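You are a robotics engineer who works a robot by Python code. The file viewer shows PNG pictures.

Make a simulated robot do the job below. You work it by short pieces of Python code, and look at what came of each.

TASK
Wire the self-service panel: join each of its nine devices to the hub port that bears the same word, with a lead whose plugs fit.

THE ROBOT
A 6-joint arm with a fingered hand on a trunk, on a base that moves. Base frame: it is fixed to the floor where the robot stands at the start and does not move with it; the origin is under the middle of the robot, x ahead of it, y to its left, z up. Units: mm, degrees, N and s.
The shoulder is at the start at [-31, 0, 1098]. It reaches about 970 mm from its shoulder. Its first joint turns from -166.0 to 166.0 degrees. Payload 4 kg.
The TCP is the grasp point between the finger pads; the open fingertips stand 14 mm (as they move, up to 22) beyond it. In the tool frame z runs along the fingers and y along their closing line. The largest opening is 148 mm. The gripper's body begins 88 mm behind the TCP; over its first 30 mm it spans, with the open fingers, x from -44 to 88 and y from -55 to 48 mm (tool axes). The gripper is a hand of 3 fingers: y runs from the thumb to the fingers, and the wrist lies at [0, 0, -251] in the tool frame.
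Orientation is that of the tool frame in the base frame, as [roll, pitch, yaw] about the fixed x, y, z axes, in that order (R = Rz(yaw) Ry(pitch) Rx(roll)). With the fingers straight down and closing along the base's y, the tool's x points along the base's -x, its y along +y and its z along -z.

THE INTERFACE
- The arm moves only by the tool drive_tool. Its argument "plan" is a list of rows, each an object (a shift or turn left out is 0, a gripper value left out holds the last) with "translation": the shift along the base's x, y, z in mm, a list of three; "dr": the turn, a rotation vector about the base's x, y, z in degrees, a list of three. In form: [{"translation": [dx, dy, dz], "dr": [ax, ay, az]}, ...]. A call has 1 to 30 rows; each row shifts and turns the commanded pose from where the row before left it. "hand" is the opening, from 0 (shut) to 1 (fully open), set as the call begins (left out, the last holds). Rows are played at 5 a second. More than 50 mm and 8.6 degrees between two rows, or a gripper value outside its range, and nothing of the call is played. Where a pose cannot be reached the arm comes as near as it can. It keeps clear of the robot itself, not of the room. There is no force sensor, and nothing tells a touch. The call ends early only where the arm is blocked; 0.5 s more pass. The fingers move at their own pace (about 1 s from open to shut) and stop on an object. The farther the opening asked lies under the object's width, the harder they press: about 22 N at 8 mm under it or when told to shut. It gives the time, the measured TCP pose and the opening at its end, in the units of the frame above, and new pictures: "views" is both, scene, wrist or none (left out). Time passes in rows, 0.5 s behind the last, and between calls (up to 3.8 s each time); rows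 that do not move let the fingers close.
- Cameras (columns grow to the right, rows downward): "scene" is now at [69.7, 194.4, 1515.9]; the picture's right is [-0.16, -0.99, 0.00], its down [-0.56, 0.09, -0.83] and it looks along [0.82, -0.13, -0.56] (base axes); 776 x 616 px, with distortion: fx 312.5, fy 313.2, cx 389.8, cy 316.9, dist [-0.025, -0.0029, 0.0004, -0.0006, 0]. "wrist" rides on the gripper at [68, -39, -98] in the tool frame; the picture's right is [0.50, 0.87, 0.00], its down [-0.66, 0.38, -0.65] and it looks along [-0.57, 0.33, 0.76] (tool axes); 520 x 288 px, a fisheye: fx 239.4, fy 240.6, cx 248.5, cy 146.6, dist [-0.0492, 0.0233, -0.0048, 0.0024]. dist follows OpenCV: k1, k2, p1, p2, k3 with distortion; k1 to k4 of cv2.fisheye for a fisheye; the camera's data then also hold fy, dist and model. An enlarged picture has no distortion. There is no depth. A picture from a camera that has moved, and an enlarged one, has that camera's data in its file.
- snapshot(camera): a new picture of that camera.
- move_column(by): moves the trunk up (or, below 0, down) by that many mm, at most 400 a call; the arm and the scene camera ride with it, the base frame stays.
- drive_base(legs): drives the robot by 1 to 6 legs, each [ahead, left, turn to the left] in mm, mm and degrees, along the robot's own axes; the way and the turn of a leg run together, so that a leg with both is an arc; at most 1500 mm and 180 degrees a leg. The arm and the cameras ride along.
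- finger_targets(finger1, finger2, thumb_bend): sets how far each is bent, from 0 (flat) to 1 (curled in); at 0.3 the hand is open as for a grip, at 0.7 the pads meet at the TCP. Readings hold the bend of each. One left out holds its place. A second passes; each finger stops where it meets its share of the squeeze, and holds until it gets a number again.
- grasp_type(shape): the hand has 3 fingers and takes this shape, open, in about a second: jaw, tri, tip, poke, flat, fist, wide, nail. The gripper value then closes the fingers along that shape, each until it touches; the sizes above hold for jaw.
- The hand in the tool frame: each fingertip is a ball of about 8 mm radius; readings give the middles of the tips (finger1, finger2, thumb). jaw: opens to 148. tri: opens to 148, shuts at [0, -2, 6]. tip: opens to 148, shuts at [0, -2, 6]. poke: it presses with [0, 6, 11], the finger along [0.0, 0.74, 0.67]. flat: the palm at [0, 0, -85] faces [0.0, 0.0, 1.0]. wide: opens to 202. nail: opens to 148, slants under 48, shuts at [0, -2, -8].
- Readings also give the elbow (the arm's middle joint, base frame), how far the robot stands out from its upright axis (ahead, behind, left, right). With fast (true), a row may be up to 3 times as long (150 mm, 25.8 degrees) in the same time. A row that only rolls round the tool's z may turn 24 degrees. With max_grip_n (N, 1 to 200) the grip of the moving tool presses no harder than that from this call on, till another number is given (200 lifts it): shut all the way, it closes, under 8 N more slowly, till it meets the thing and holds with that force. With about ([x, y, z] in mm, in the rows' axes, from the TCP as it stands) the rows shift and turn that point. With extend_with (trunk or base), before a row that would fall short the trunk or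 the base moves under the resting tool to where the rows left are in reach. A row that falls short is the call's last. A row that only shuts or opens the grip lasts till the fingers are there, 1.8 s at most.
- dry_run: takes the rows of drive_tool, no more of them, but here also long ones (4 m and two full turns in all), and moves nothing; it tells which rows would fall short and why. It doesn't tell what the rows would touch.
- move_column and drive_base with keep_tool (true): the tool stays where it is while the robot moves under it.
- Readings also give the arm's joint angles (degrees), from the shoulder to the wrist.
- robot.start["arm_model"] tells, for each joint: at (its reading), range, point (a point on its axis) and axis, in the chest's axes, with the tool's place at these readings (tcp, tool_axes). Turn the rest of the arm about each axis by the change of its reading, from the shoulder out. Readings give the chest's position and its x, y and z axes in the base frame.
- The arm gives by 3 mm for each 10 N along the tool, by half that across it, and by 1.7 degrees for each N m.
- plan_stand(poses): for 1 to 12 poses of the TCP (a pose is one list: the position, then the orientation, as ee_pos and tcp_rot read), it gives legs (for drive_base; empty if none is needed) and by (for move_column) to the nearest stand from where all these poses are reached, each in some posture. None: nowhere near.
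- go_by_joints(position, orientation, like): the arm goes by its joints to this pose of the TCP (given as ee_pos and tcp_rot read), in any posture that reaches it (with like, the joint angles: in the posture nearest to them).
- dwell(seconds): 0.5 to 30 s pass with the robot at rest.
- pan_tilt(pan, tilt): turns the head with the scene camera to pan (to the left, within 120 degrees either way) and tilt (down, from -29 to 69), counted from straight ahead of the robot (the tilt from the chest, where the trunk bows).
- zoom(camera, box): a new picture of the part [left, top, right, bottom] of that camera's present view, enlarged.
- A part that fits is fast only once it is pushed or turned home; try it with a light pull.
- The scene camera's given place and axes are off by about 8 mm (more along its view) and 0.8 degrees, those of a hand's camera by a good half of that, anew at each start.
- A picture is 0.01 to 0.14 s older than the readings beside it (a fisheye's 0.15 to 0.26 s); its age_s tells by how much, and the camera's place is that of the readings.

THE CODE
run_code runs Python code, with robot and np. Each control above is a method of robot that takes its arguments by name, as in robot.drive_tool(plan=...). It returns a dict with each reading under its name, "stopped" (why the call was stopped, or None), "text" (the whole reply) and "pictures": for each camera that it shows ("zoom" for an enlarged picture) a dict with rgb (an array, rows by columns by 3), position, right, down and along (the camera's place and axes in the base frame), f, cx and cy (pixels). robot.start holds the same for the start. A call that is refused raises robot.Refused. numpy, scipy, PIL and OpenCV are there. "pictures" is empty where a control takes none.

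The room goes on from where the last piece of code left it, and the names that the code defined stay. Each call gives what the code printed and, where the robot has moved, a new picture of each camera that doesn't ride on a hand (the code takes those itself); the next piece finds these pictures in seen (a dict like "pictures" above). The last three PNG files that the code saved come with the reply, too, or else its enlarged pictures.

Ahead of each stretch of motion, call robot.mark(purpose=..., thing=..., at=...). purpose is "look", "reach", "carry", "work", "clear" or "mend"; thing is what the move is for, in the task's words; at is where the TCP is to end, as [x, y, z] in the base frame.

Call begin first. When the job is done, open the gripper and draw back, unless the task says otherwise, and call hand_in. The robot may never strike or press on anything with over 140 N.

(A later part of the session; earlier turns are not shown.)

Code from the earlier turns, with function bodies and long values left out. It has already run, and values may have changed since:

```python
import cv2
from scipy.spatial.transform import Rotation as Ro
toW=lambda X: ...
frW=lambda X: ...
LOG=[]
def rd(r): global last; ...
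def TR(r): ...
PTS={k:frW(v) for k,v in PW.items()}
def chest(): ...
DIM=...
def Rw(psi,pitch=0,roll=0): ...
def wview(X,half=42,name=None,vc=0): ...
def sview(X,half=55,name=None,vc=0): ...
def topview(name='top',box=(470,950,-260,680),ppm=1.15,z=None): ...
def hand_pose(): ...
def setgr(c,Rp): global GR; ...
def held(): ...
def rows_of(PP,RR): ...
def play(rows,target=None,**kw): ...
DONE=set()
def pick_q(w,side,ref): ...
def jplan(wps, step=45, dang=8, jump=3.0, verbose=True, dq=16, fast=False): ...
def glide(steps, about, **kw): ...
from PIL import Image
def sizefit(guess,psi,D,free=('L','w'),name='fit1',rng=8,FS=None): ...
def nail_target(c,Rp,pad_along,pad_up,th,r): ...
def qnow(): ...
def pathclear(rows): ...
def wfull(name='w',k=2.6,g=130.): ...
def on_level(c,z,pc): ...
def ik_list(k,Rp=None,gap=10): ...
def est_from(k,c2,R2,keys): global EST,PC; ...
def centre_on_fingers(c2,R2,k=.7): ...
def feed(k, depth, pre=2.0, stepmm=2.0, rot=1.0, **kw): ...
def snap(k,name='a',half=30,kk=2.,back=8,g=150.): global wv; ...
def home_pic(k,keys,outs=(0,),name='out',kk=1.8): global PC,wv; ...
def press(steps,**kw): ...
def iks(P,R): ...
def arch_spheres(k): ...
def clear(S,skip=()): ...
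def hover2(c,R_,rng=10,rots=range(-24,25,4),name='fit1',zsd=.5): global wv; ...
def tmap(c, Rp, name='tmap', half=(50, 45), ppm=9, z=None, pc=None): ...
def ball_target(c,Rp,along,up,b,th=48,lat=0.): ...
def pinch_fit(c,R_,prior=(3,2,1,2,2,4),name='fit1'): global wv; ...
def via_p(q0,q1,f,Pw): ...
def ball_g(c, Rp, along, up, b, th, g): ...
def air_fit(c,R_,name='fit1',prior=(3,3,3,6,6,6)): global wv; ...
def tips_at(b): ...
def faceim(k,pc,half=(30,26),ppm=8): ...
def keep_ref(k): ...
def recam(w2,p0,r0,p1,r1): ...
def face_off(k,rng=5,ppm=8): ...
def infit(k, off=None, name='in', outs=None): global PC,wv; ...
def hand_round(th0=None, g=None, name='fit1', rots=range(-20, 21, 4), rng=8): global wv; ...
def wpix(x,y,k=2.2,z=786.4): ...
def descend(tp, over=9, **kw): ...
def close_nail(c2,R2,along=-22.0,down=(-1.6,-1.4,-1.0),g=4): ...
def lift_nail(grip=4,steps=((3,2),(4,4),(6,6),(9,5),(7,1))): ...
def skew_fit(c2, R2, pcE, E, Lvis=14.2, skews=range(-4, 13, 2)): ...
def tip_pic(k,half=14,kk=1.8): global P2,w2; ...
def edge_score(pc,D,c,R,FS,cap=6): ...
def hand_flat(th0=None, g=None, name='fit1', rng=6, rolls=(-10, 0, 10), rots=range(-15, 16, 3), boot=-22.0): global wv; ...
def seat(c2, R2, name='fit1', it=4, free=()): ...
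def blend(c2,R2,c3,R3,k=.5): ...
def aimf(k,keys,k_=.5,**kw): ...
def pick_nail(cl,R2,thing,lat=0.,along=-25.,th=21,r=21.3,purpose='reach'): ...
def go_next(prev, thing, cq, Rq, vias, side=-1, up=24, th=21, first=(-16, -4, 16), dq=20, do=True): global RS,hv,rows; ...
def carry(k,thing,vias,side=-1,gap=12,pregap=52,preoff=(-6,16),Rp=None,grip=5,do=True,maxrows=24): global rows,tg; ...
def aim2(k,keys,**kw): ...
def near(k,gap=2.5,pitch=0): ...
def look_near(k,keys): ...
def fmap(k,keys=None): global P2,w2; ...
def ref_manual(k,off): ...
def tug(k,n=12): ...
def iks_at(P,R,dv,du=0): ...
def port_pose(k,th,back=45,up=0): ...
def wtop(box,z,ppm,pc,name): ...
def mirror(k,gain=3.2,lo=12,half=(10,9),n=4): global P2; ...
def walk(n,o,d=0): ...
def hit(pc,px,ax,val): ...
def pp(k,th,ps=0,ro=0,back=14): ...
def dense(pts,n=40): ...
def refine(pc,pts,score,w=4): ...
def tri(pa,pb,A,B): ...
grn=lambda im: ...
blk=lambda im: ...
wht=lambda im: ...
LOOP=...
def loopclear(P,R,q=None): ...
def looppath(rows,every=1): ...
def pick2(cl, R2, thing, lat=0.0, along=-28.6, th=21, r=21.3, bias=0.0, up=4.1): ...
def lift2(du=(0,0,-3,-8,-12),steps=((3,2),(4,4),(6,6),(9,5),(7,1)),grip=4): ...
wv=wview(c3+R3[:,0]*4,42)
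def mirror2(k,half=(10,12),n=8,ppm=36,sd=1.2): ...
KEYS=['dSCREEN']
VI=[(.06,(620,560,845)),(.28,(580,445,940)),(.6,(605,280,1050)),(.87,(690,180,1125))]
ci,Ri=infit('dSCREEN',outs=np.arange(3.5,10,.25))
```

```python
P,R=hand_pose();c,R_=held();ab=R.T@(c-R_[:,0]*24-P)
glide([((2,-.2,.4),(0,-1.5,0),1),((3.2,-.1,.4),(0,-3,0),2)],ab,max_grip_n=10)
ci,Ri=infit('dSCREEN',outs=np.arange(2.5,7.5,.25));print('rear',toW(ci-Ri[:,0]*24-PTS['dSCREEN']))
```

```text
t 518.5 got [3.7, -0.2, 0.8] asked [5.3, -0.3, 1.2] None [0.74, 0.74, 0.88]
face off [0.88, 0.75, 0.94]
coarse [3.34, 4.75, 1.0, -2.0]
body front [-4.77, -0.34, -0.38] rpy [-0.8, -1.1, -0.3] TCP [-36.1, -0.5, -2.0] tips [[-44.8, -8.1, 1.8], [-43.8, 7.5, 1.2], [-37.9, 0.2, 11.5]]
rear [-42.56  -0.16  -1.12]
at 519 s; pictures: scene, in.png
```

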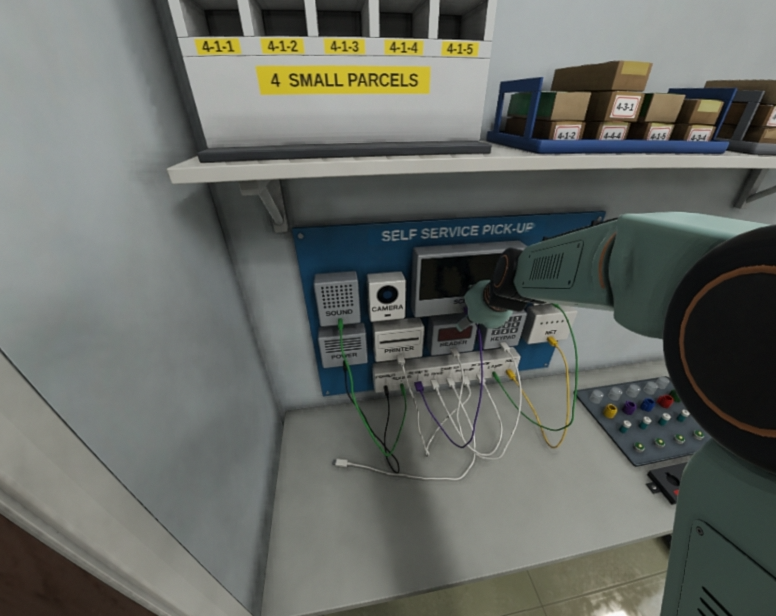

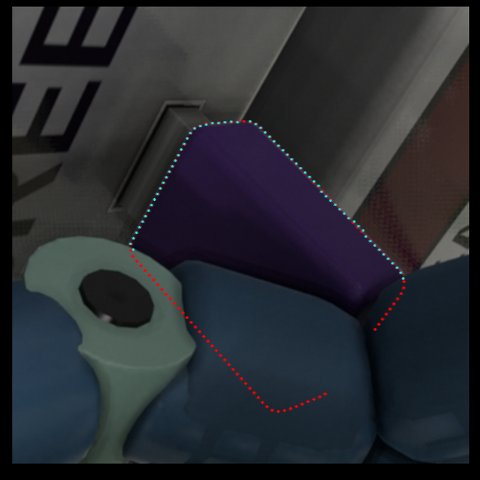

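```python
press([(2,.1,.5),(2.5,0,.3),(2.5,0,0),(2.5,0,0)],max_grip_n=20)
ci,Ri=infit('dSCREEN',outs=np.arange(-1,5.5,.25));snap('dSCREEN','a')
```

```text
t 519.7 asked [9.5, 0.1, 0.8] got [5.5, 0.4, 1.4] None [[8.1, 5.4, -7.9], [-7.5, 3.5, -7.2], [-0.2, -5.8, -11.0]]
face off [1.62, -0.25, 0.96]
coarse [3.72, -0.5, -1.0, -2.0]
body front [0.4, -0.35, -0.14] rpy [1.3, -2.1, -1.9] TCP [-30.1, -0.3, -0.4] tips [[-39.5, -8.1, 2.4], [-37.4, 7.5, 2.2], [-33.1, 0.6, 11.7]]
at 520 s; pictures: scene, in.png, a.png
```

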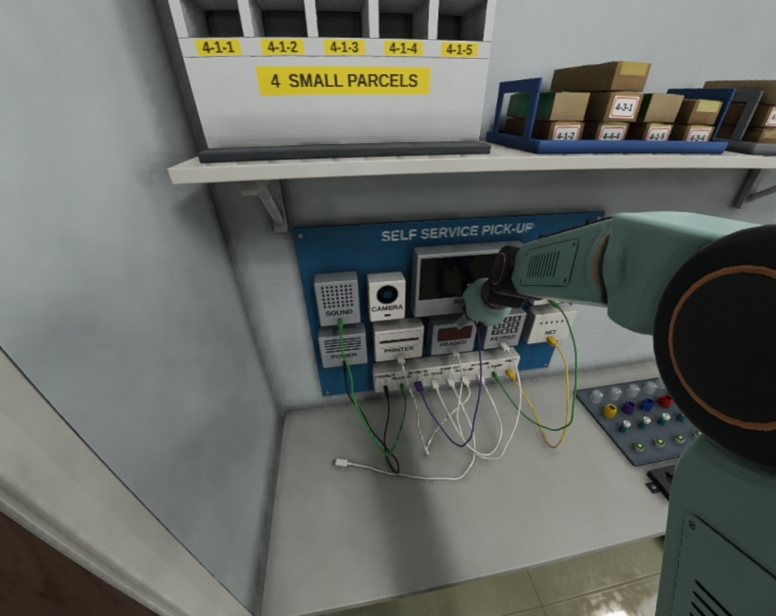

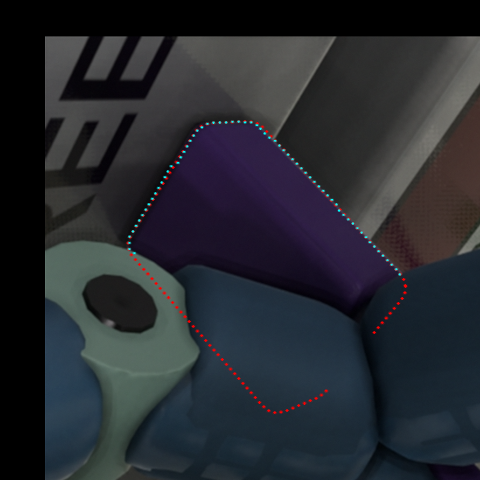

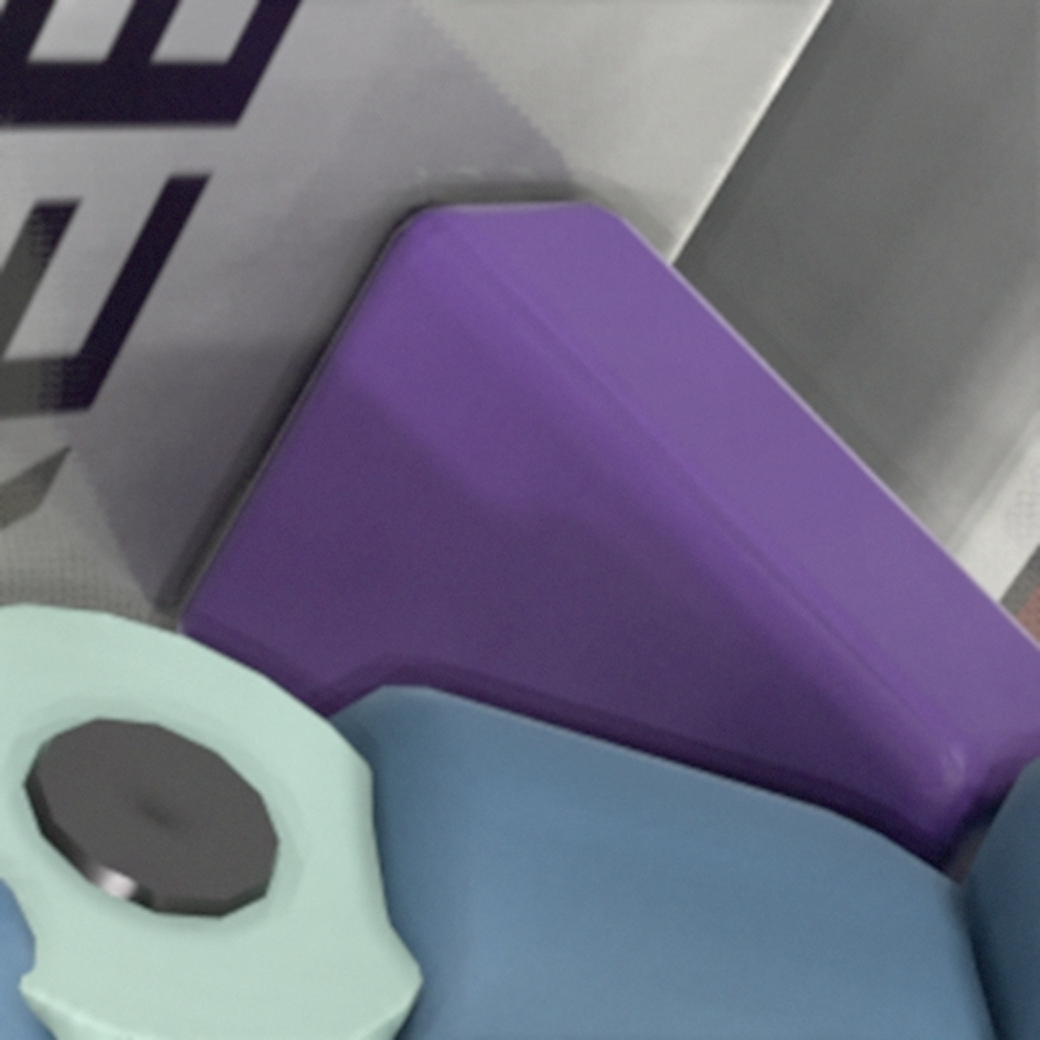

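```python
tug('dSCREEN',12);print(len(DONE))
topview(box=(600,900,100,600),ppm=2.3)
SC=sview(frW(np.array([760,360,900.])),190);Image.fromarray(np.clip(SC['rgb']*1.3,0,255).astype(np.uint8)).save('b.png')
cw,Rw2,_=sizefit((755,500),73,DIM['usb'],free=())
```

```text
t 521.0 asked [-12.0, 0.0, 0.0] got [-2.3, -0.4, -0.5] None [[7.8, 3.8, -6.9], [-7.4, 2.4, -6.6], [-0.1, -8.8, -10.4]]
face off [0.88, 0.75, 0.95]
coarse [3.71, -0.25, 2.0, 0.0]
body front [0.02, -0.36, -0.06] rpy [1.1, -0.2, 0.8] TCP [-32.9, -0.5, -1.1] tips [[-40.5, -8.0, 1.9], [-39.0, 7.2, 1.8], [-33.3, 0.4, 12.5]]
17
fit c [753.76, 499.78, 783.42] rpy [-0.0, -0.0, 73.7] {} n [137] sd [0.05, 0.05, 0.05, 0.27, 0.15, 0.31]
at 521 s; pictures: scene, top.png, b.png, fit1.png
```

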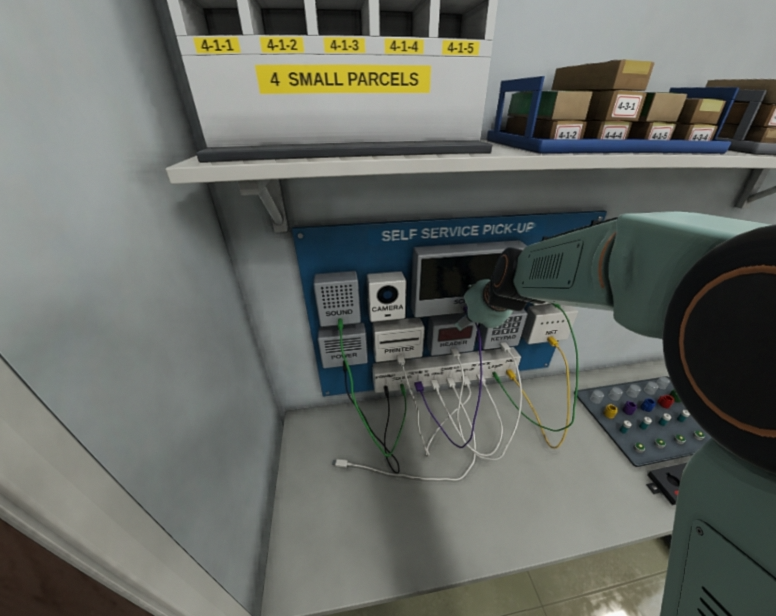

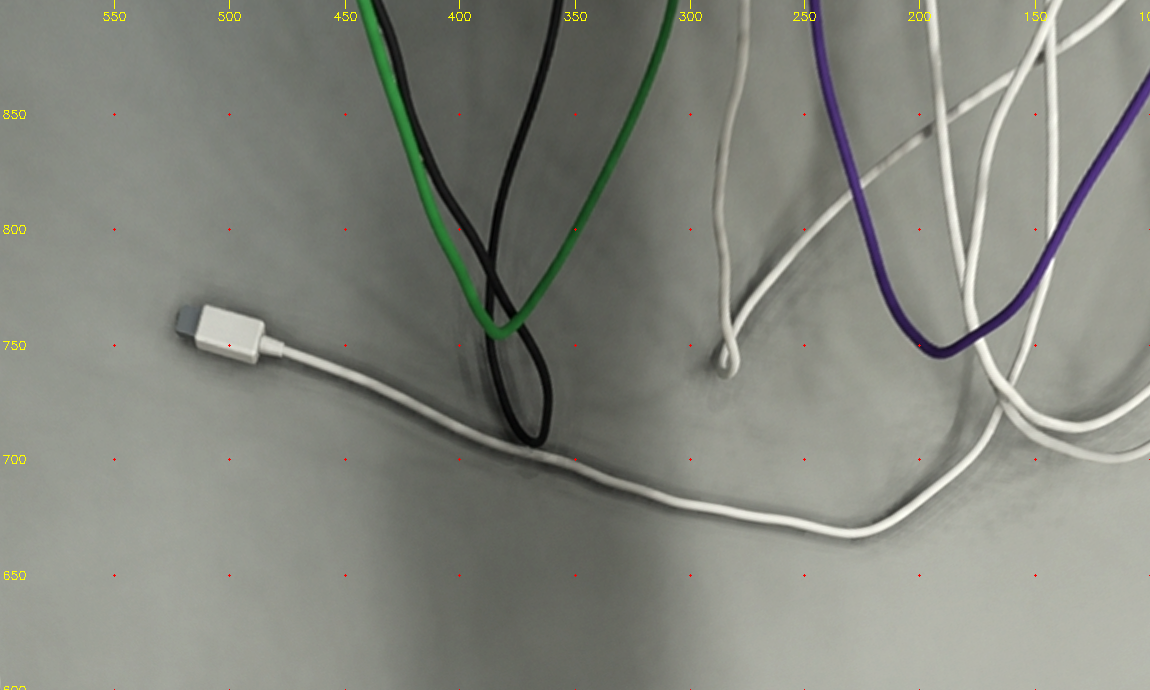

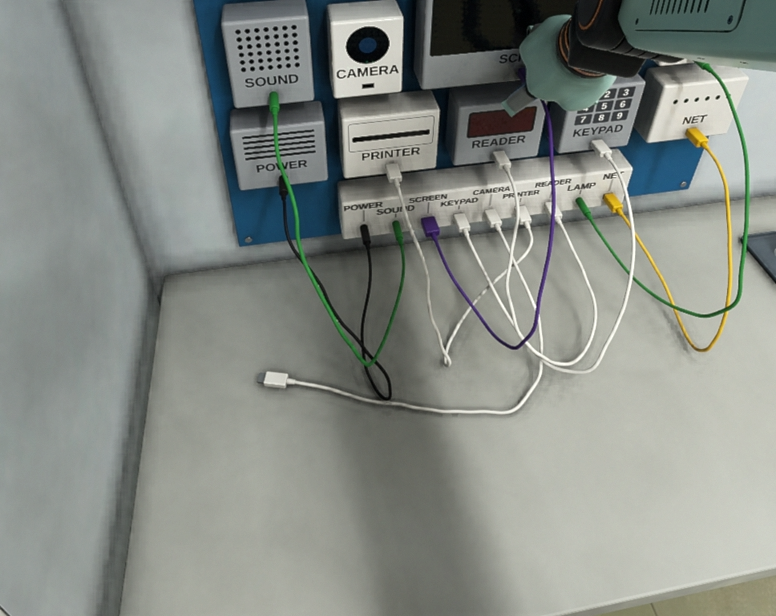

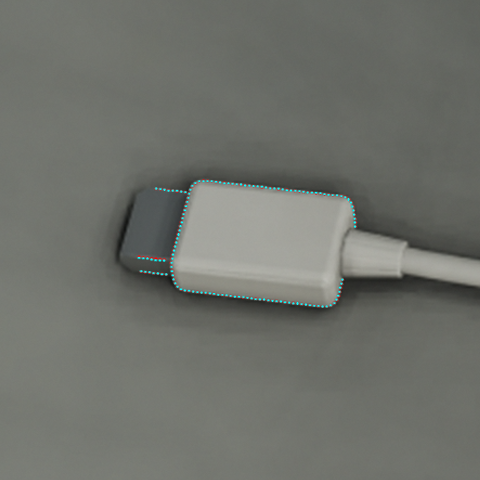

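```python
LOOP['green']=LOOP['green']+np.outer(np.sin(np.linspace(0,np.pi,70)),[0,18,0]);LOOP['black']=LOOP['black']+np.outer(np.sin(np.linspace(0,np.pi,70)),[-8,24,0])
LOOP['purple']=dense([(850,172,1119),(785,176,1094),(730,186,1026),(692,205,970),(681,225,908),(702,240,876),(759,262,868),(850,279,889)],60)
cp,cR=chest();v0=toW(cp)[1];CUR='usb'
stage=nail_target(frW(np.array([630,570,784.])),Rw2,-25.5,80,21,21.3);hv=nail_target(cw,Rw2,-27,22,21,21.3)
for vb in (256,100,60,30):
    print(vb,'stage',iks_at(*stage,vb-v0),'pick',iks_at(*hv,vb-v0))
    for th in (26,30,34,41): print('    ',th,[[s for s in iks_at(*pp('dCAMERA',th,ps,ro),vb-v0) if s[4]<0][:1] for ps,ro in ((0,0),(3,0),(0,4))])
RS=(15,15,15);q0=qnow();q1=pick_q(stage,1,q0);p0=toW(hand_pose()[0])
rows=jplan([via_p(q0,q1,.02,p0+(-16,0,16)),via_p(q0,q1,.12,(770,180,1160)),via_p(q0,q1,.5,(615,340,1050)),via_p(q0,q1,.85,(590,490,915)),(*stage,1)],dq=20);RS=(21,21,21);print(pathclear(rows));looppath(rows)
```

```text
256 stage [[-28, 28, 116, 39, 17, 98], [-28, 28, 116, -141, -17, -82]] pick [[-15, 42, 97, 37, 26, 89], [-15, 42, 97, -143, -26, -91]]
     26 [[], [], []]
     30 [[], [], []]
     34 [[], [], []]
     41 [[[-12, 12, 97, 155, -24, 32]], [[-11, 12, 97, 161, -22, 23]], [[-10, 12, 98, 164, -21, 25]]]
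100 stage [[-43, 38, 96, 13, 22, 138]] pick [[-29, 50, 81, 22, 28, 117], [-29, 50, 81, -158, -28, -63]]
     26 [[[-27, 28, 67, 161, -55, 35]], [[-26, 27, 68, 163, -54, 30]], []]
     30 [[[-27, 26, 72, 157, -49, 39]], [[-27, 25, 73, 159, -48, 34]], [[-26, 24, 74, 161, -46, 37]]]
     34 [[[-28, 24, 77, 152, -44, 44]], [[-27, 23, 78, 154, -42, 39]], [[-27, 23, 79, 156, -40, 42]]]
     41 [[[-29, 21, 84, 139, -36, 56]], [[-28, 20, 85, 142, -33, 51]], [[-28, 20, 86, 143, -32, 55]]]
60 stage [[-46, 42, 89, 8, 25, 145]] pick [[-32, 52, 75, 18, 30, 124], [-32, 52, 75, -162, -30, -56]]
     26 [[[-30, 32, 61, 160, -58, 38]], [[-30, 31, 62, 161, -57, 34]], [[-29, 30, 64, 164, -55, 36]]]
     30 [[[-31, 29, 67, 155, -52, 42]], [[-30, 28, 68, 157, -51, 38]], [[-30, 28, 69, 159, -49, 40]]]
     34 [[[-32, 27, 72, 150, -47, 47]], [[-31, 26, 73, 152, -45, 42]], [[-30, 26, 74, 154, -44, 46]]]
     41 [[[-33, 25, 79, 138, -40, 58]], [[-32, 24, 80, 140, -37, 54]], [[-32, 23, 81, 141, -36, 58]]]
30 stage [[-48, 45, 83, 6, 27, 149]] pick [[-35, 55, 70, 15, 32, 129]]
     26 [[[-33, 35, 55, 159, -61, 39]], [[-32, 34, 57, 160, -60, 36]], [[-31, 33, 59, 163, -57, 39]]]
     30 [[[-34, 32, 61, 155, -55, 43]], [[-33, 32, 63, 156, -54, 40]], [[-32, 31, 64, 158, -51, 43]]]
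     34 [[[-34, 30, 67, 149, -50, 48]], [[-34, 29, 68, 151, -48, 44]], [[-33, 29, 69, 153, -46, 48]]]
     41 [[[-36, 27, 75, 138, -43, 59]], [[-35, 27, 76, 140, -40, 55]], [[-34, 26, 77, 140, -39, 60]]]
rows 16 max 44 7.9 clear {'up': 6.4, 'plugs': 1.2, 'arch': 20.7} q [[10, 11, 99, 13, 20, 160], [11, 7, 102, 14, 20, 159], [12, -4, 113, 16, 19, 153], [-6, -13, 138, 26, 18, 129], [-24, 13, 129, 36, 17, 107], [-28, 28, 116, 40, 17, 98]]
path [[855, 172, 1119], [802, 175, 1159], [731, 206, 1132], [676, 261, 1088], [623, 322, 1053], [609, 394, 1025], [598, 454, 961], [594, 511, 894], [626, 558, 860]]
dry: every row is in reach
{'hub': 175.8, 'low': 63.3, 'up': 7.4, 'wall': 55.9, 'shelf': 85.8, 'table': 76.2, 'lwall': 66.3, 'tray': 445.9, 'strip': 501.4, 'tab': 508.9, 'frame': 121.1, 'handle': 180.9, 'plugs': 7.9, 'arch': 20.6}
   0 [839, 172, 1135] {'purple': (14, 'f2')}
at 521 s; pictures: scene
```

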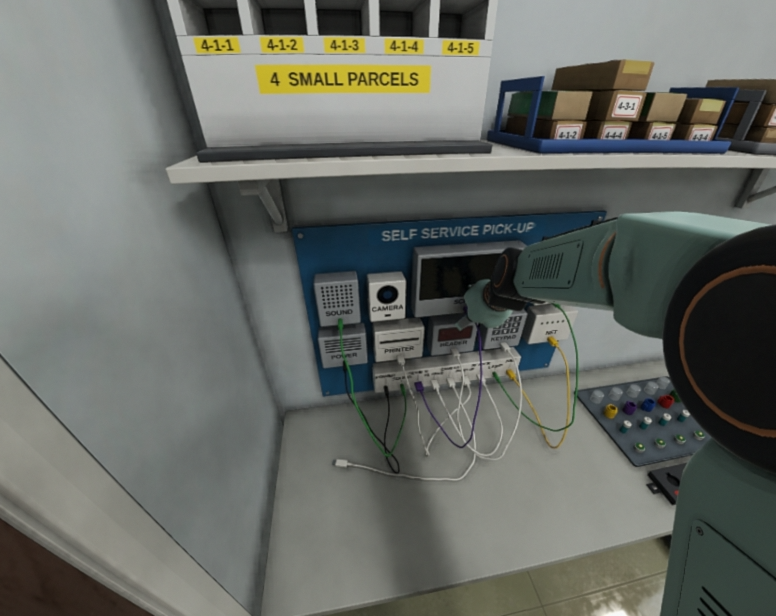

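```python
P=TR(last)[0]+np.sum([x['translation'] for x in rows[:3]],0)
robot.mark(purpose='clear',thing='purple lead at the SCREEN device',at=P.round().tolist());play(rows[:3],hand=.09)
robot.mark(purpose='reach',thing='white CAMERA lead, left plug',at=hv[0].round().tolist());r=play(rows[3:],stage,hand=.18);assert r['stopped'] is None
r=rd(robot.drive_base(legs=[[0,-175,0]],keep_tool=True));print(r['stopped'],r['time_s'],toW(r['ee_pos']),toW(chest()[0]),qnow())
DD=DIM['usb'];wfull()
```

```text
t 522.1 at [ 758.71  182.63 1153.8 ] q [ 12.  -5. 115.  18.  19. 150.] bend [0.72, 0.72, 0.6]
t 525.1 at [625.22 556.61 859.7 ] err [-1.23 -1.2  -0.65] [0.03, 0.1, 0.05] q [-28.  28. 117.  40.  17.  97.] bend [0.68, 0.68, 0.56]
None 529.0 [624.27 556.87 860.5 ] [ 184.22   82.2  1102.4 ] [-44.46  39.13   0.    94.16  10.78  22.24 141.02]
at 529 s; pictures: scene, w.png
```

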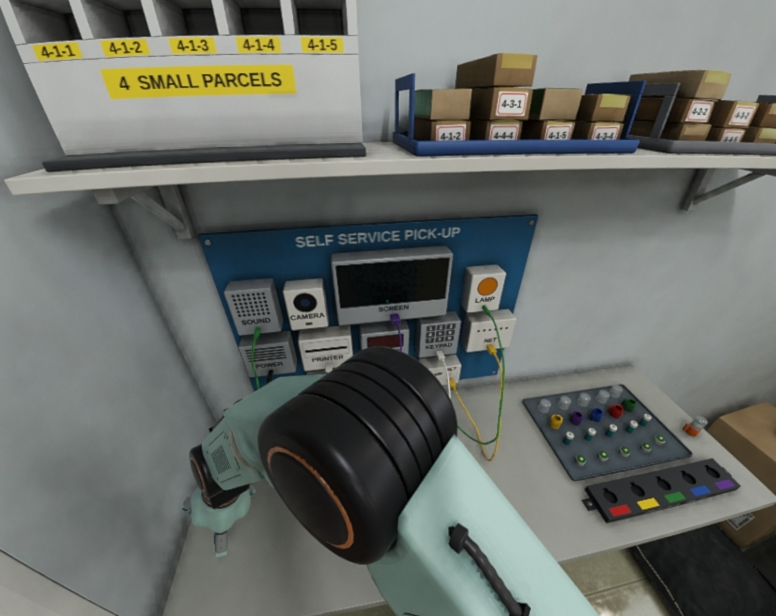

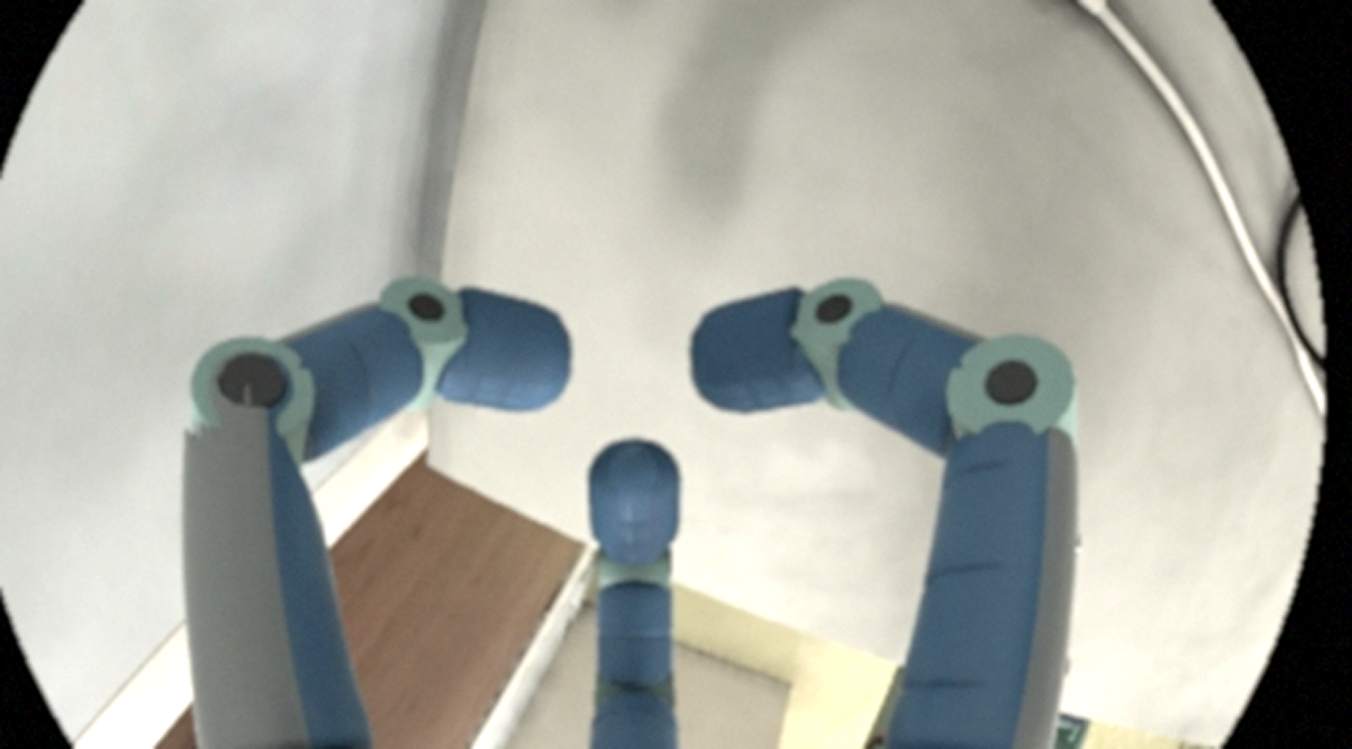

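```python
def spline_rows(pts,R1,step=22):
    P0,R0=TR(last);X=np.array([P0]+list(pts));t=np.r_[0,np.cumsum(np.linalg.norm(np.diff(X,axis=0),axis=1))]
    from scipy.interpolate import CubicSpline
    f=CubicSpline(t,X,bc_type='natural');n=int(np.ceil(t[-1]/step))+1;w=np.ones(n);w[0]=w[-1]=.5;s=np.r_[0,np.cumsum(w)]/w.sum();dr=Ro.from_matrix(R1@R0.T).as_rotvec()
    return rows_of(list(f(s*t[-1])),[Ro.from_rotvec(dr*a).as_matrix()@R0 for a in s])
rows=spline_rows([frW(np.array([712,556,833.])),frW(np.array([745,522,813.])),hv[0]],hv[1],step=24);print(len(rows),pathclear(rows));looppath(rows);print(robot.dry_run(plan=rows)['text'][:100])
```

```text
9 {'hub': 81.1, 'low': 70.0, 'up': 121.8, 'wall': 98.7, 'shelf': 315.6, 'table': 17.6, 'lwall': 61.1, 'tray': 593.3, 'strip': 623.5, 'tab': 618.9, 'frame': 122.3, 'handle': 197.7, 'plugs': 36.8, 'arch': -4.8}
   3 [701, 560, 838] {'green': (9, 'body3')}
   4 [720, 551, 829] {'green': (-14, 'body3')}
   5 [736, 537, 820] {'green': (-36, 'body3')}
   6 [746, 519, 812] {'green': (-35, 'body3'), 'black': (6, 'body')}
   7 [749, 497, 805] {'green': (-16, 'body3'), 'black': (-9, 'palm')}
   8 [750, 486, 802] {'green': (-7, 'body3'), 'black': (-16, 'palm')}
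every row is in reach
fingertips at the last pose, as now bent (base frame): [[827.0, 346.0, 805.0],
at 529 s; pictures: scene
```

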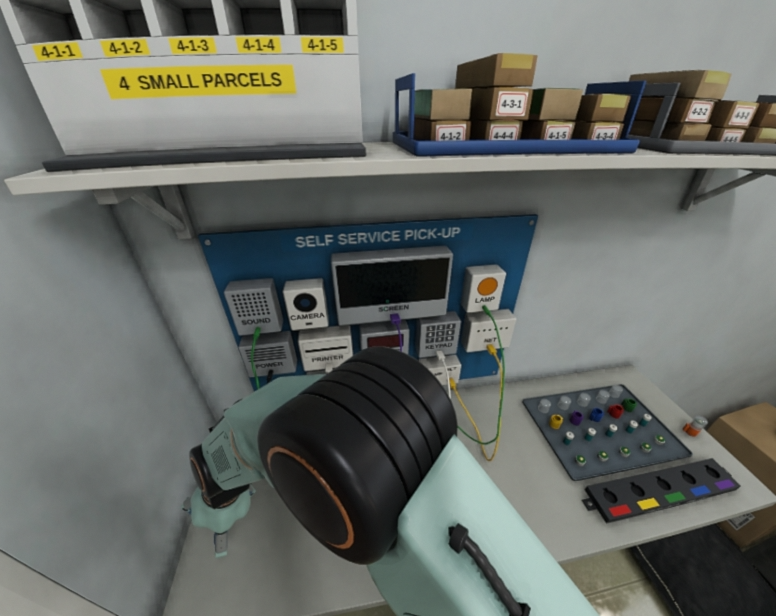

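```python
play(rows,hv)
c2,R2=hover2(cw,Rw2,zsd=1.5,name='fit1');cl=on_level(c2,783.4,wv);print(toW(cl));wfull()
S_=sview(frW(np.array([800,440,1020.])),170);Image.fromarray(np.clip(S_['rgb']*1.4,0,255).astype(np.uint8)).save('b.png')
```

```text
t 531.9 at [751.4  488.06 802.5 ] err [1.62 1.91 0.73] [0.1, -0.03, 0.05] q [-31.  51.  78.  20.  29. 120.] bend [0.68, 0.68, 0.56]
fit c [752.66, 501.4, 783.87] rpy [0.2, 0.0, 73.7] {} n [124] sd [0.12, 0.1, 0.26, 0.45, 0.47, 0.32]
tips in plug [[-26.2, -20.4, 21.9], [-26.9, 16.4, 20.9]] seen - expected [-1.1, 1.6, 0.4]
[752.4  501.52 783.4 ]
at 532 s; pictures: scene, fit1.png, w.png, b.png
```

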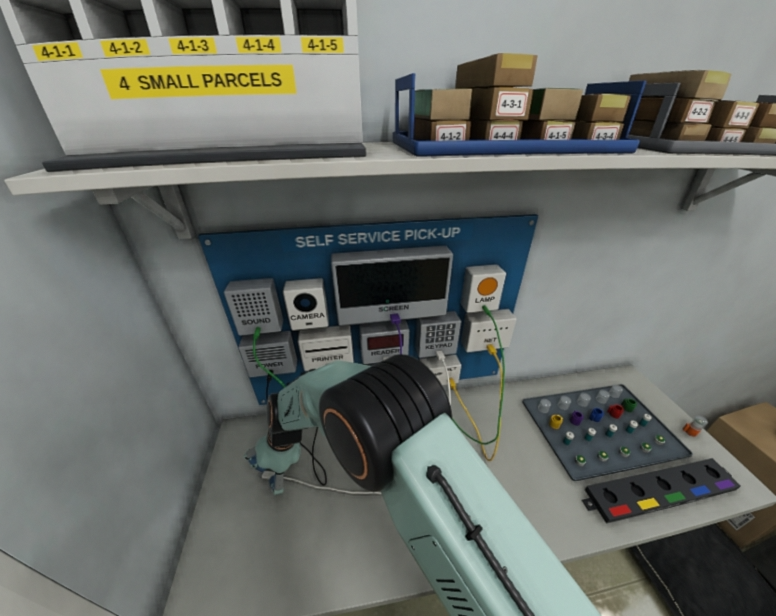

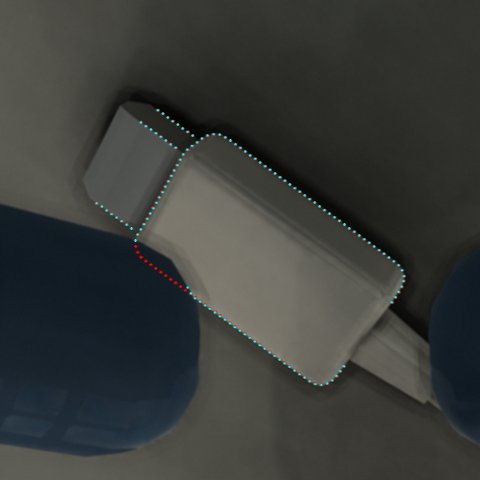

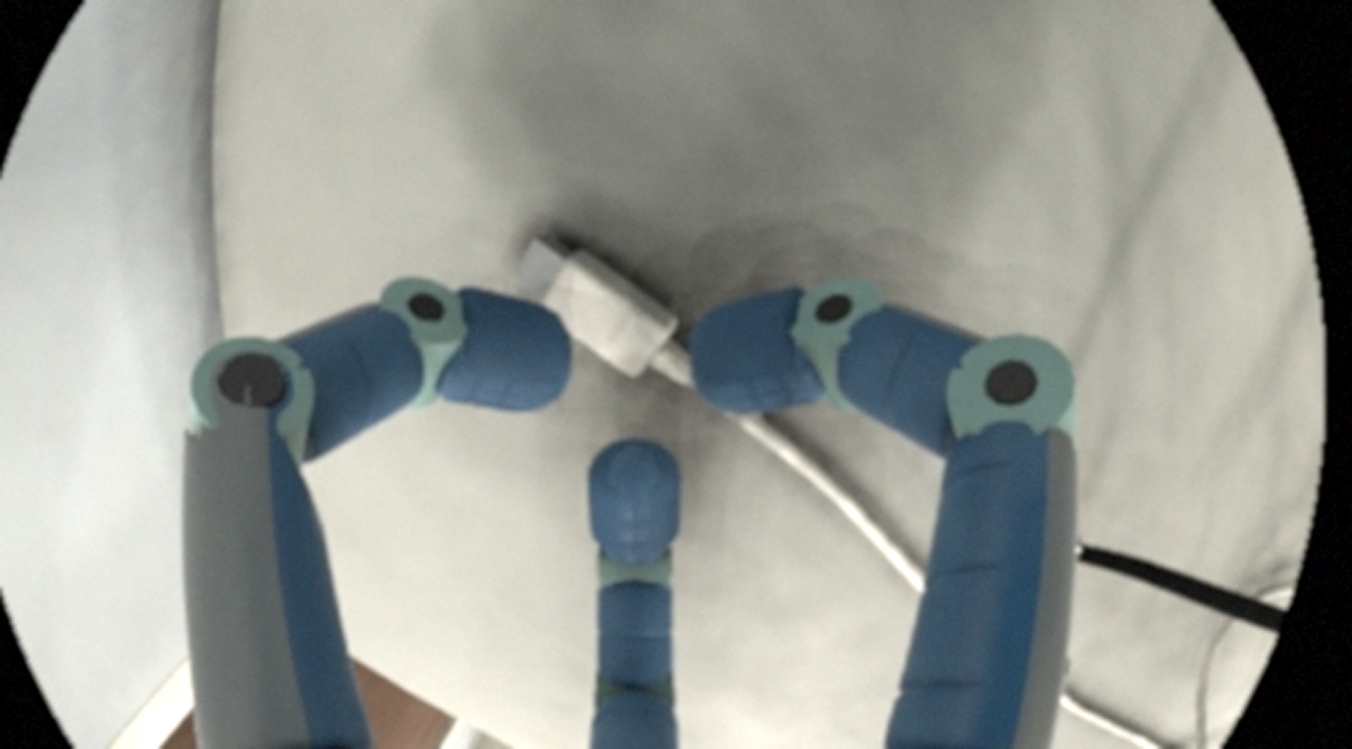

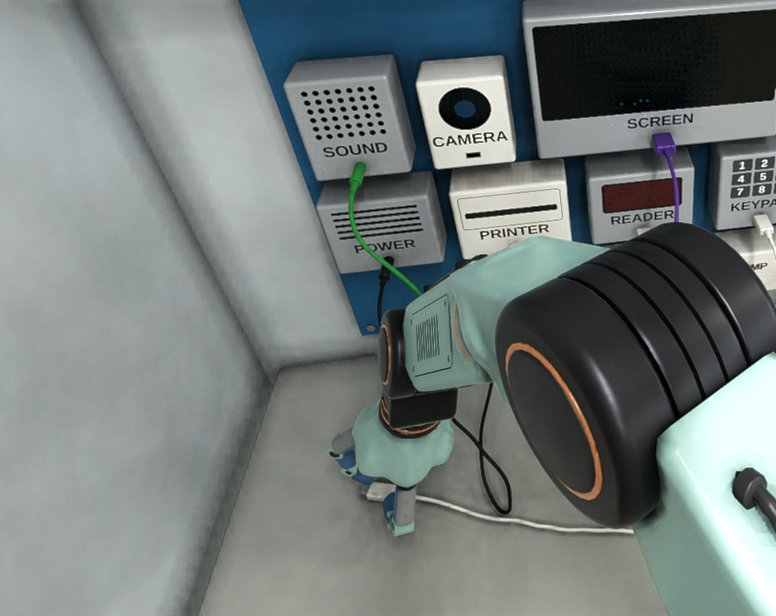

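```python
c4,R4=pick2(cl,R2,'white CAMERA lead, left plug',along=-28.7)
```

```text
t 532.9 at [746.5, 486.5, 784.3] left [1.4, -0.2, -0.5] None
fit c [751.96, 501.25, 783.11] rpy [0.1, 0.0, 73.8] {} n [91] sd [0.13, 0.11, 0.25, 0.48, 0.47, 0.35]
tips in plug [[-28.3, -17.3, 5.1], [-28.1, 19.4, 5.0]] seen - expected [-0.4, -0.3, -0.3]
t 534.5 None [0.73, 0.73, 0.62]
[[10.5, 6.1, -8.1], [-10.3, 6.2, -8.1], [-0.6, -10.4, -10.4]] [748.93 485.14 784.11]
fit c [751.89, 500.08, 782.47] rpy [-0.3, -0.5, 73.8] {} n [79] sd [0.22, 0.24, 0.49, 1.25, 1.41, 0.75]
tips in plug [[-23.8, -11.8, 7.1], [-23.8, 9.0, 7.1]] th_eff 21.0 skew -0.0
at 534 s; pictures: scene, fit0.png
```

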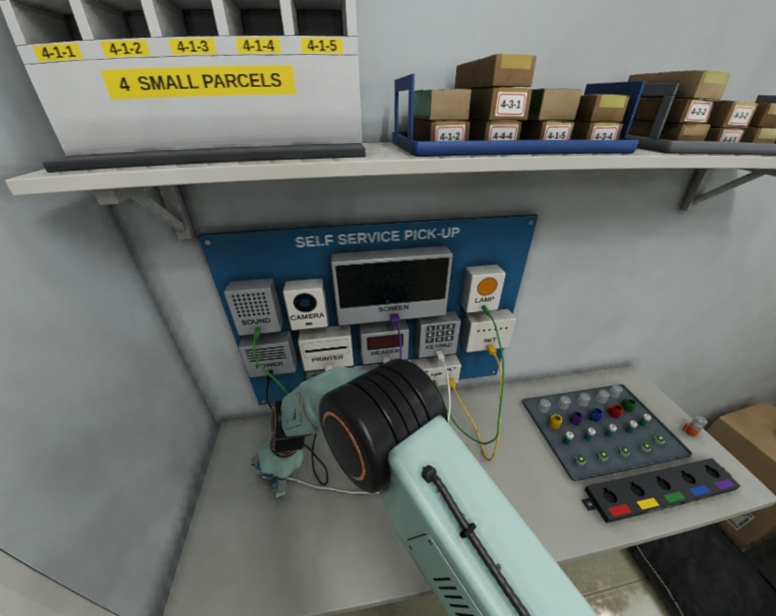

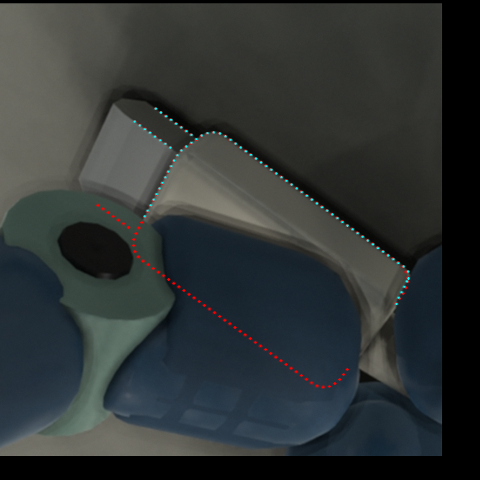

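```python
w2=wview(c4-R4[:,0]*16,22);acc=np.mean([w2['rgb'].astype(float)]+[wview(c4-R4[:,0]*16,22)['rgb'].astype(float) for i in range(3)],0)
Image.fromarray(cv2.resize(np.clip(255*(acc/120.)**.6,0,255).astype(np.uint8),None,fx=2,fy=2,interpolation=cv2.INTER_CUBIC)).save('a.png')
r=robot.snapshot(camera='wrist');print(r['fingertips'],r['bend'],toW(np.array(r['ee_pos'])))
for i,r in enumerate(LOG):
    if r.get('time_s',0)>420 and 'ee_pos' in r and toW(np.array(r['ee_pos']))[2]<790: print(i,r['time_s'],toW(np.array(r['ee_pos'])).round(1),r['fingertips'])
```

```text
Traceback (most recent call last):
  File "code487", line 3, in <module>
    r=robot.snapshot(camera='wrist');print(r['fingertips'],r['bend'],toW(np.array(r['ee_pos'])))
                                           ~^^^^^^^^^^^^^^
KeyError: 'fingertips'
at 534 s; pictures: a.png
```

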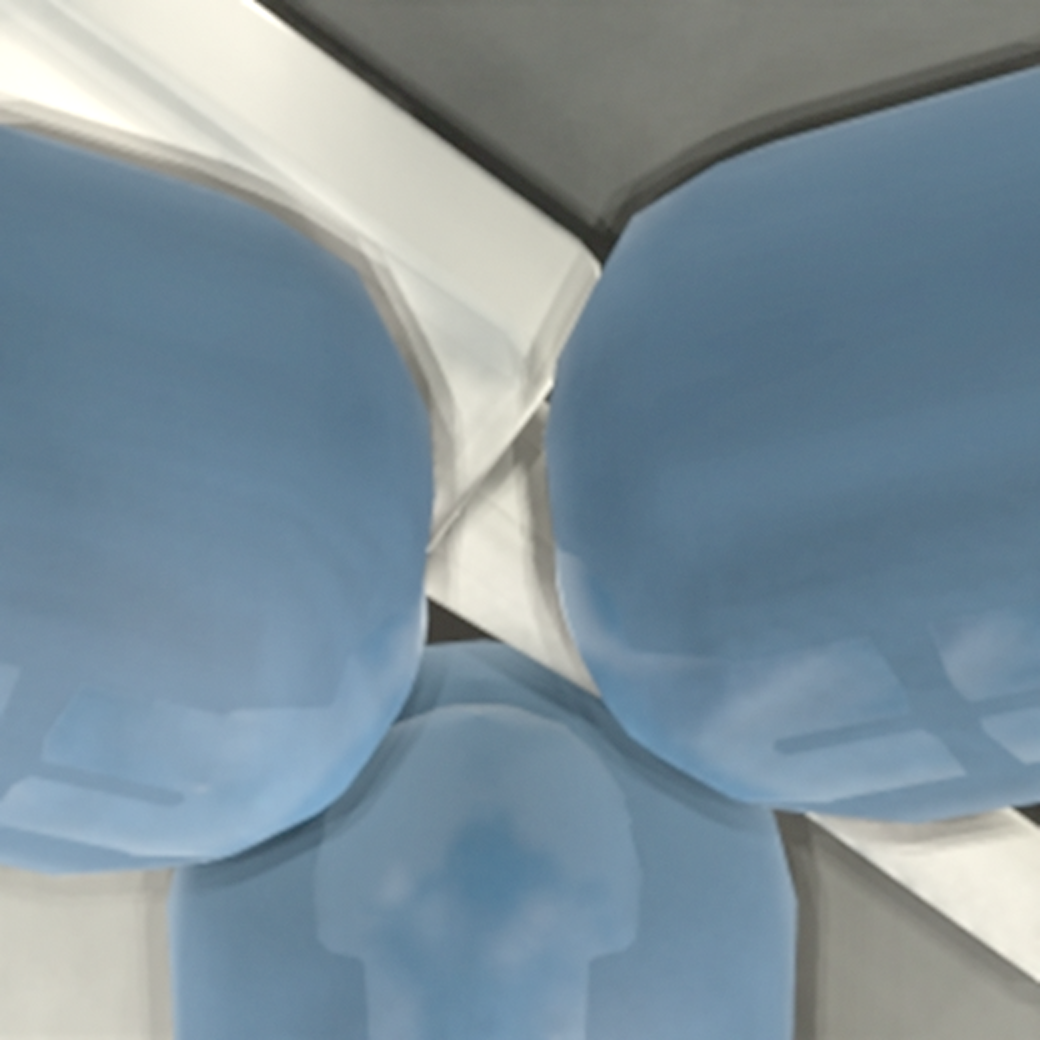

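```python
P,R=hand_pose();ax=R[:,0];ax=ax*np.sign((Ro.from_rotvec(ax*.01).apply(R[:,2])-R[:,2])[2])
st=[((0,0,2),1),((0,0,2.5),2),((-2,4,4),3),((-8,12,6),3),((-16,16,7),2),((-22,12,6),0),((-14,4,3),0)]
r=rd(robot.drive_tool(plan=[{'translation':frW(np.array(d,float)).tolist(),'dr':(ax*a).tolist()} for d,a in st],about=[0,5,-6],max_grip_n=4));print(r['time_s'],r['fingertips'],toW(r['ee_pos']));RS=(9,9,11)
c2,R2=hand_flat(30,(0,-14,7),name='fit0');c3,R3=seat(c2,R2,name=None);setgr(*blend(c2,R2,c3,R3,.7));print(toW(held()[0]))
S_=sview(frW(np.array([760,440,980.])),190);Image.fromarray(np.clip(S_['rgb']*1.4,0,255).astype(np.uint8)).save('b.png');wfull()
```

```text
536.4 [[9.1, 3.4, -8.1], [-8.7, 4.1, -9.0], [-0.6, -10.4, -10.4]] [686.27 533.76 808.6 ]
fit c [690.26, 549.11, 806.55] rpy [-1.3, 3.1, 72.8] {} n [83] sd [0.42, 0.79, 1.13, 1.04, 2.0, 0.89]
score 4.67 in tool [0.03, -13.47, 9.34] th_eff 35.0 skew 0.9 roll -1.3 tips in plug [[-23.7, -9.5, 4.4], [-25.0, 8.2, 5.1], [-13.9, 0.1, 14.4]]
fit c [690.78, 548.4, 807.66] rpy [-2.0, 3.2, 72.7] {} n [81] sd [0.07, 0.14, 0.2, 0.92, 1.92, 0.89]
seated: in tool [0.73, -13.61, 8.11] th_eff 35.1 skew 1.0 roll -2.0 tips in plug [[-23.1, -8.9, 3.2], [-24.5, 8.9, 4.1], [-13.3, 0.6, 13.3]] score 4.62
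[690.62 548.61 807.33]
at 536 s; pictures: scene, fit0.png, b.png, w.png
```

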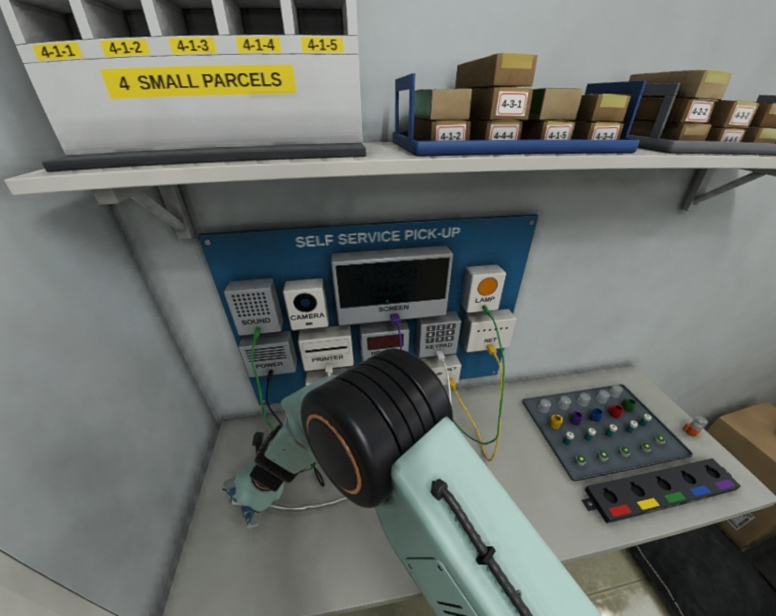

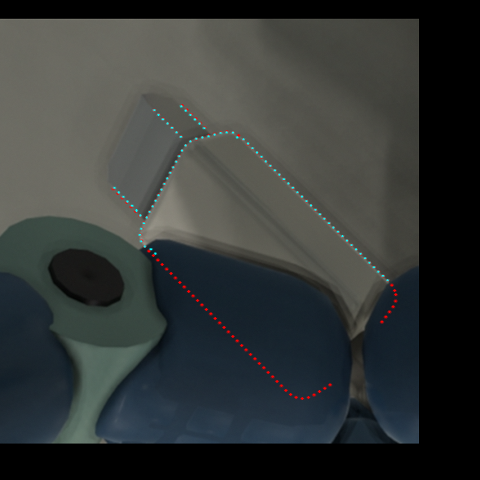

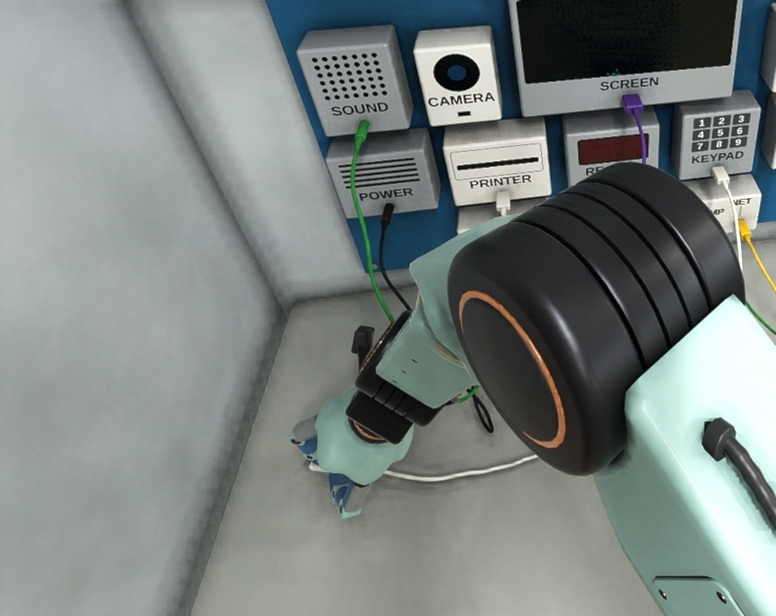

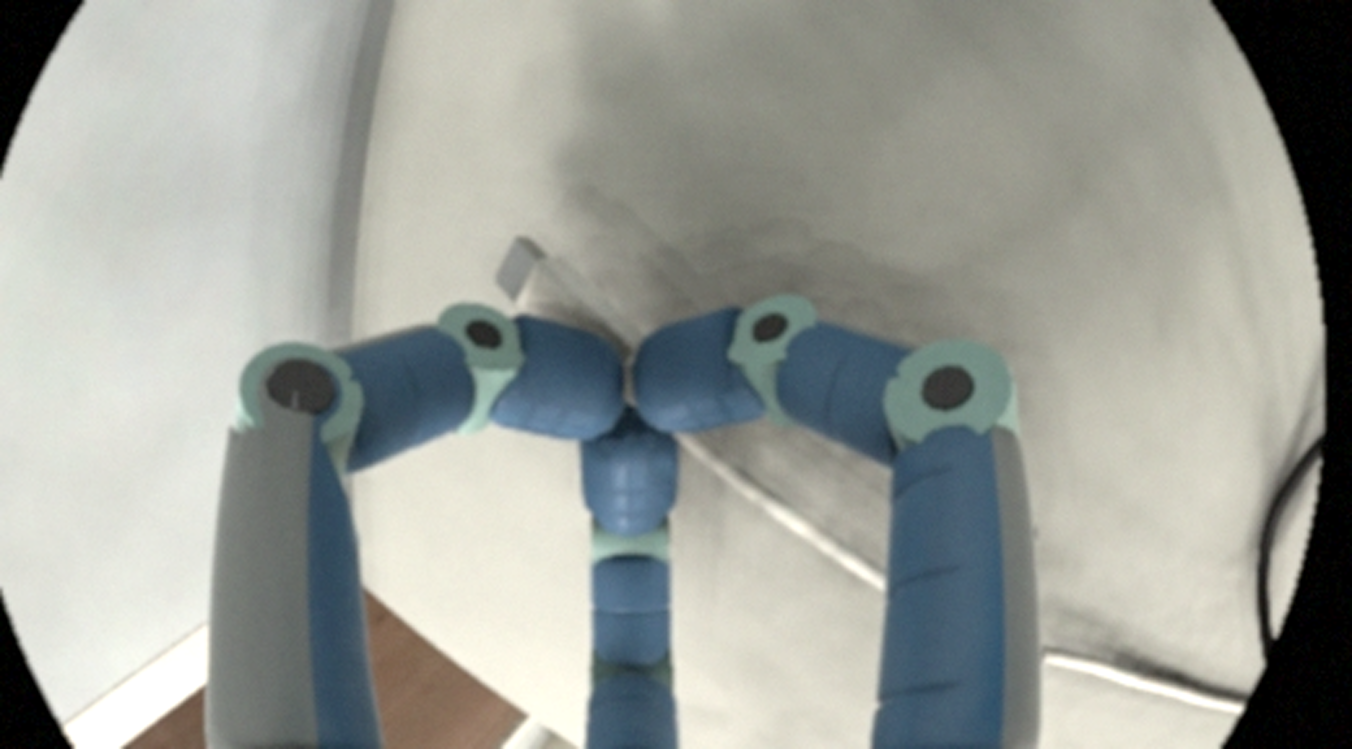

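```python
S_=sview(frW(np.array([685,390,915.])),45);Image.fromarray(np.clip(255*(S_['rgb']/170.)**.7,0,255).astype(np.uint8)).save('b.png')
KEYS=['dCAMERA'];print(ik_list('dCAMERA',Rw(0,1)),qnow())
VI=[(.04,(625,520,835)),(.25,(585,450,925)),(.6,(610,375,1035)),(.87,(690,355,1120))]
carry('dCAMERA','white CAMERA lead, left plug',VI,side=-1,gap=15,Rp=Rw(0,1),do=False);looppath(rows)
```

```text
[[-30, 22, 80, -29, 42, -134], [-30, 22, 80, 151, -42, 46]] [-35.48  46.35   0.    93.6   63.6   15.84  81.86]
rows 17 max 43 7.3 clear {'up': 22.4, 'table': 24.6, 'arch': 16.5} q [[-35, 46, 94, 64, 16, 82], [-39, 39, 105, 67, 14, 81], [-42, 19, 125, 85, 1, 74], [-44, 1, 129, 115, -19, 63], [-40, 2, 111, 138, -35, 54], [-32, 15, 88, 149, -42, 50], [-31, 21, 82, 151, -42, 47]]
path [[686, 534, 809], [629, 522, 833], [585, 478, 891], [599, 439, 947], [615, 404, 1017], [622, 362, 1037], [673, 355, 1095], [736, 352, 1145], [817, 357, 1129]]
dry: every row is in reach
[([677, 568, 812], [-1, 4, 73]), ([615, 539, 857], [-1, 6, 71]), ([601, 490, 926], [-4, 4, 60]), ([634, 455, 985], [-11, 1, 51]), ([646, 401, 1032], [-11, 0, 36]), ([683, 371, 1064], [-10, 1, 22]), ([737, 362, 1129], [-4, -1, 11]), ([816, 352, 1139], [-1, 1, 1]), ([873, 360, 1119], [0, 1, 0])]
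{'hub': 156.4, 'low': 68.6, 'up': 22.5, 'wall': 71.0, 'shelf': 67.0, 'table': 26.5, 'lwall': 107.6, 'tray': 555.5, 'strip': 575.2, 'tab': 569.4, 'frame': 151.4, 'handle': 201.3, 'plugs': 64.1, 'arch': 20.0}
   0 [666, 531, 814] {'green': (5, 'body2')}
   2 [602, 502, 860] {'green': (20, 'cam')}
at 536 s; pictures: scene, b.png
```

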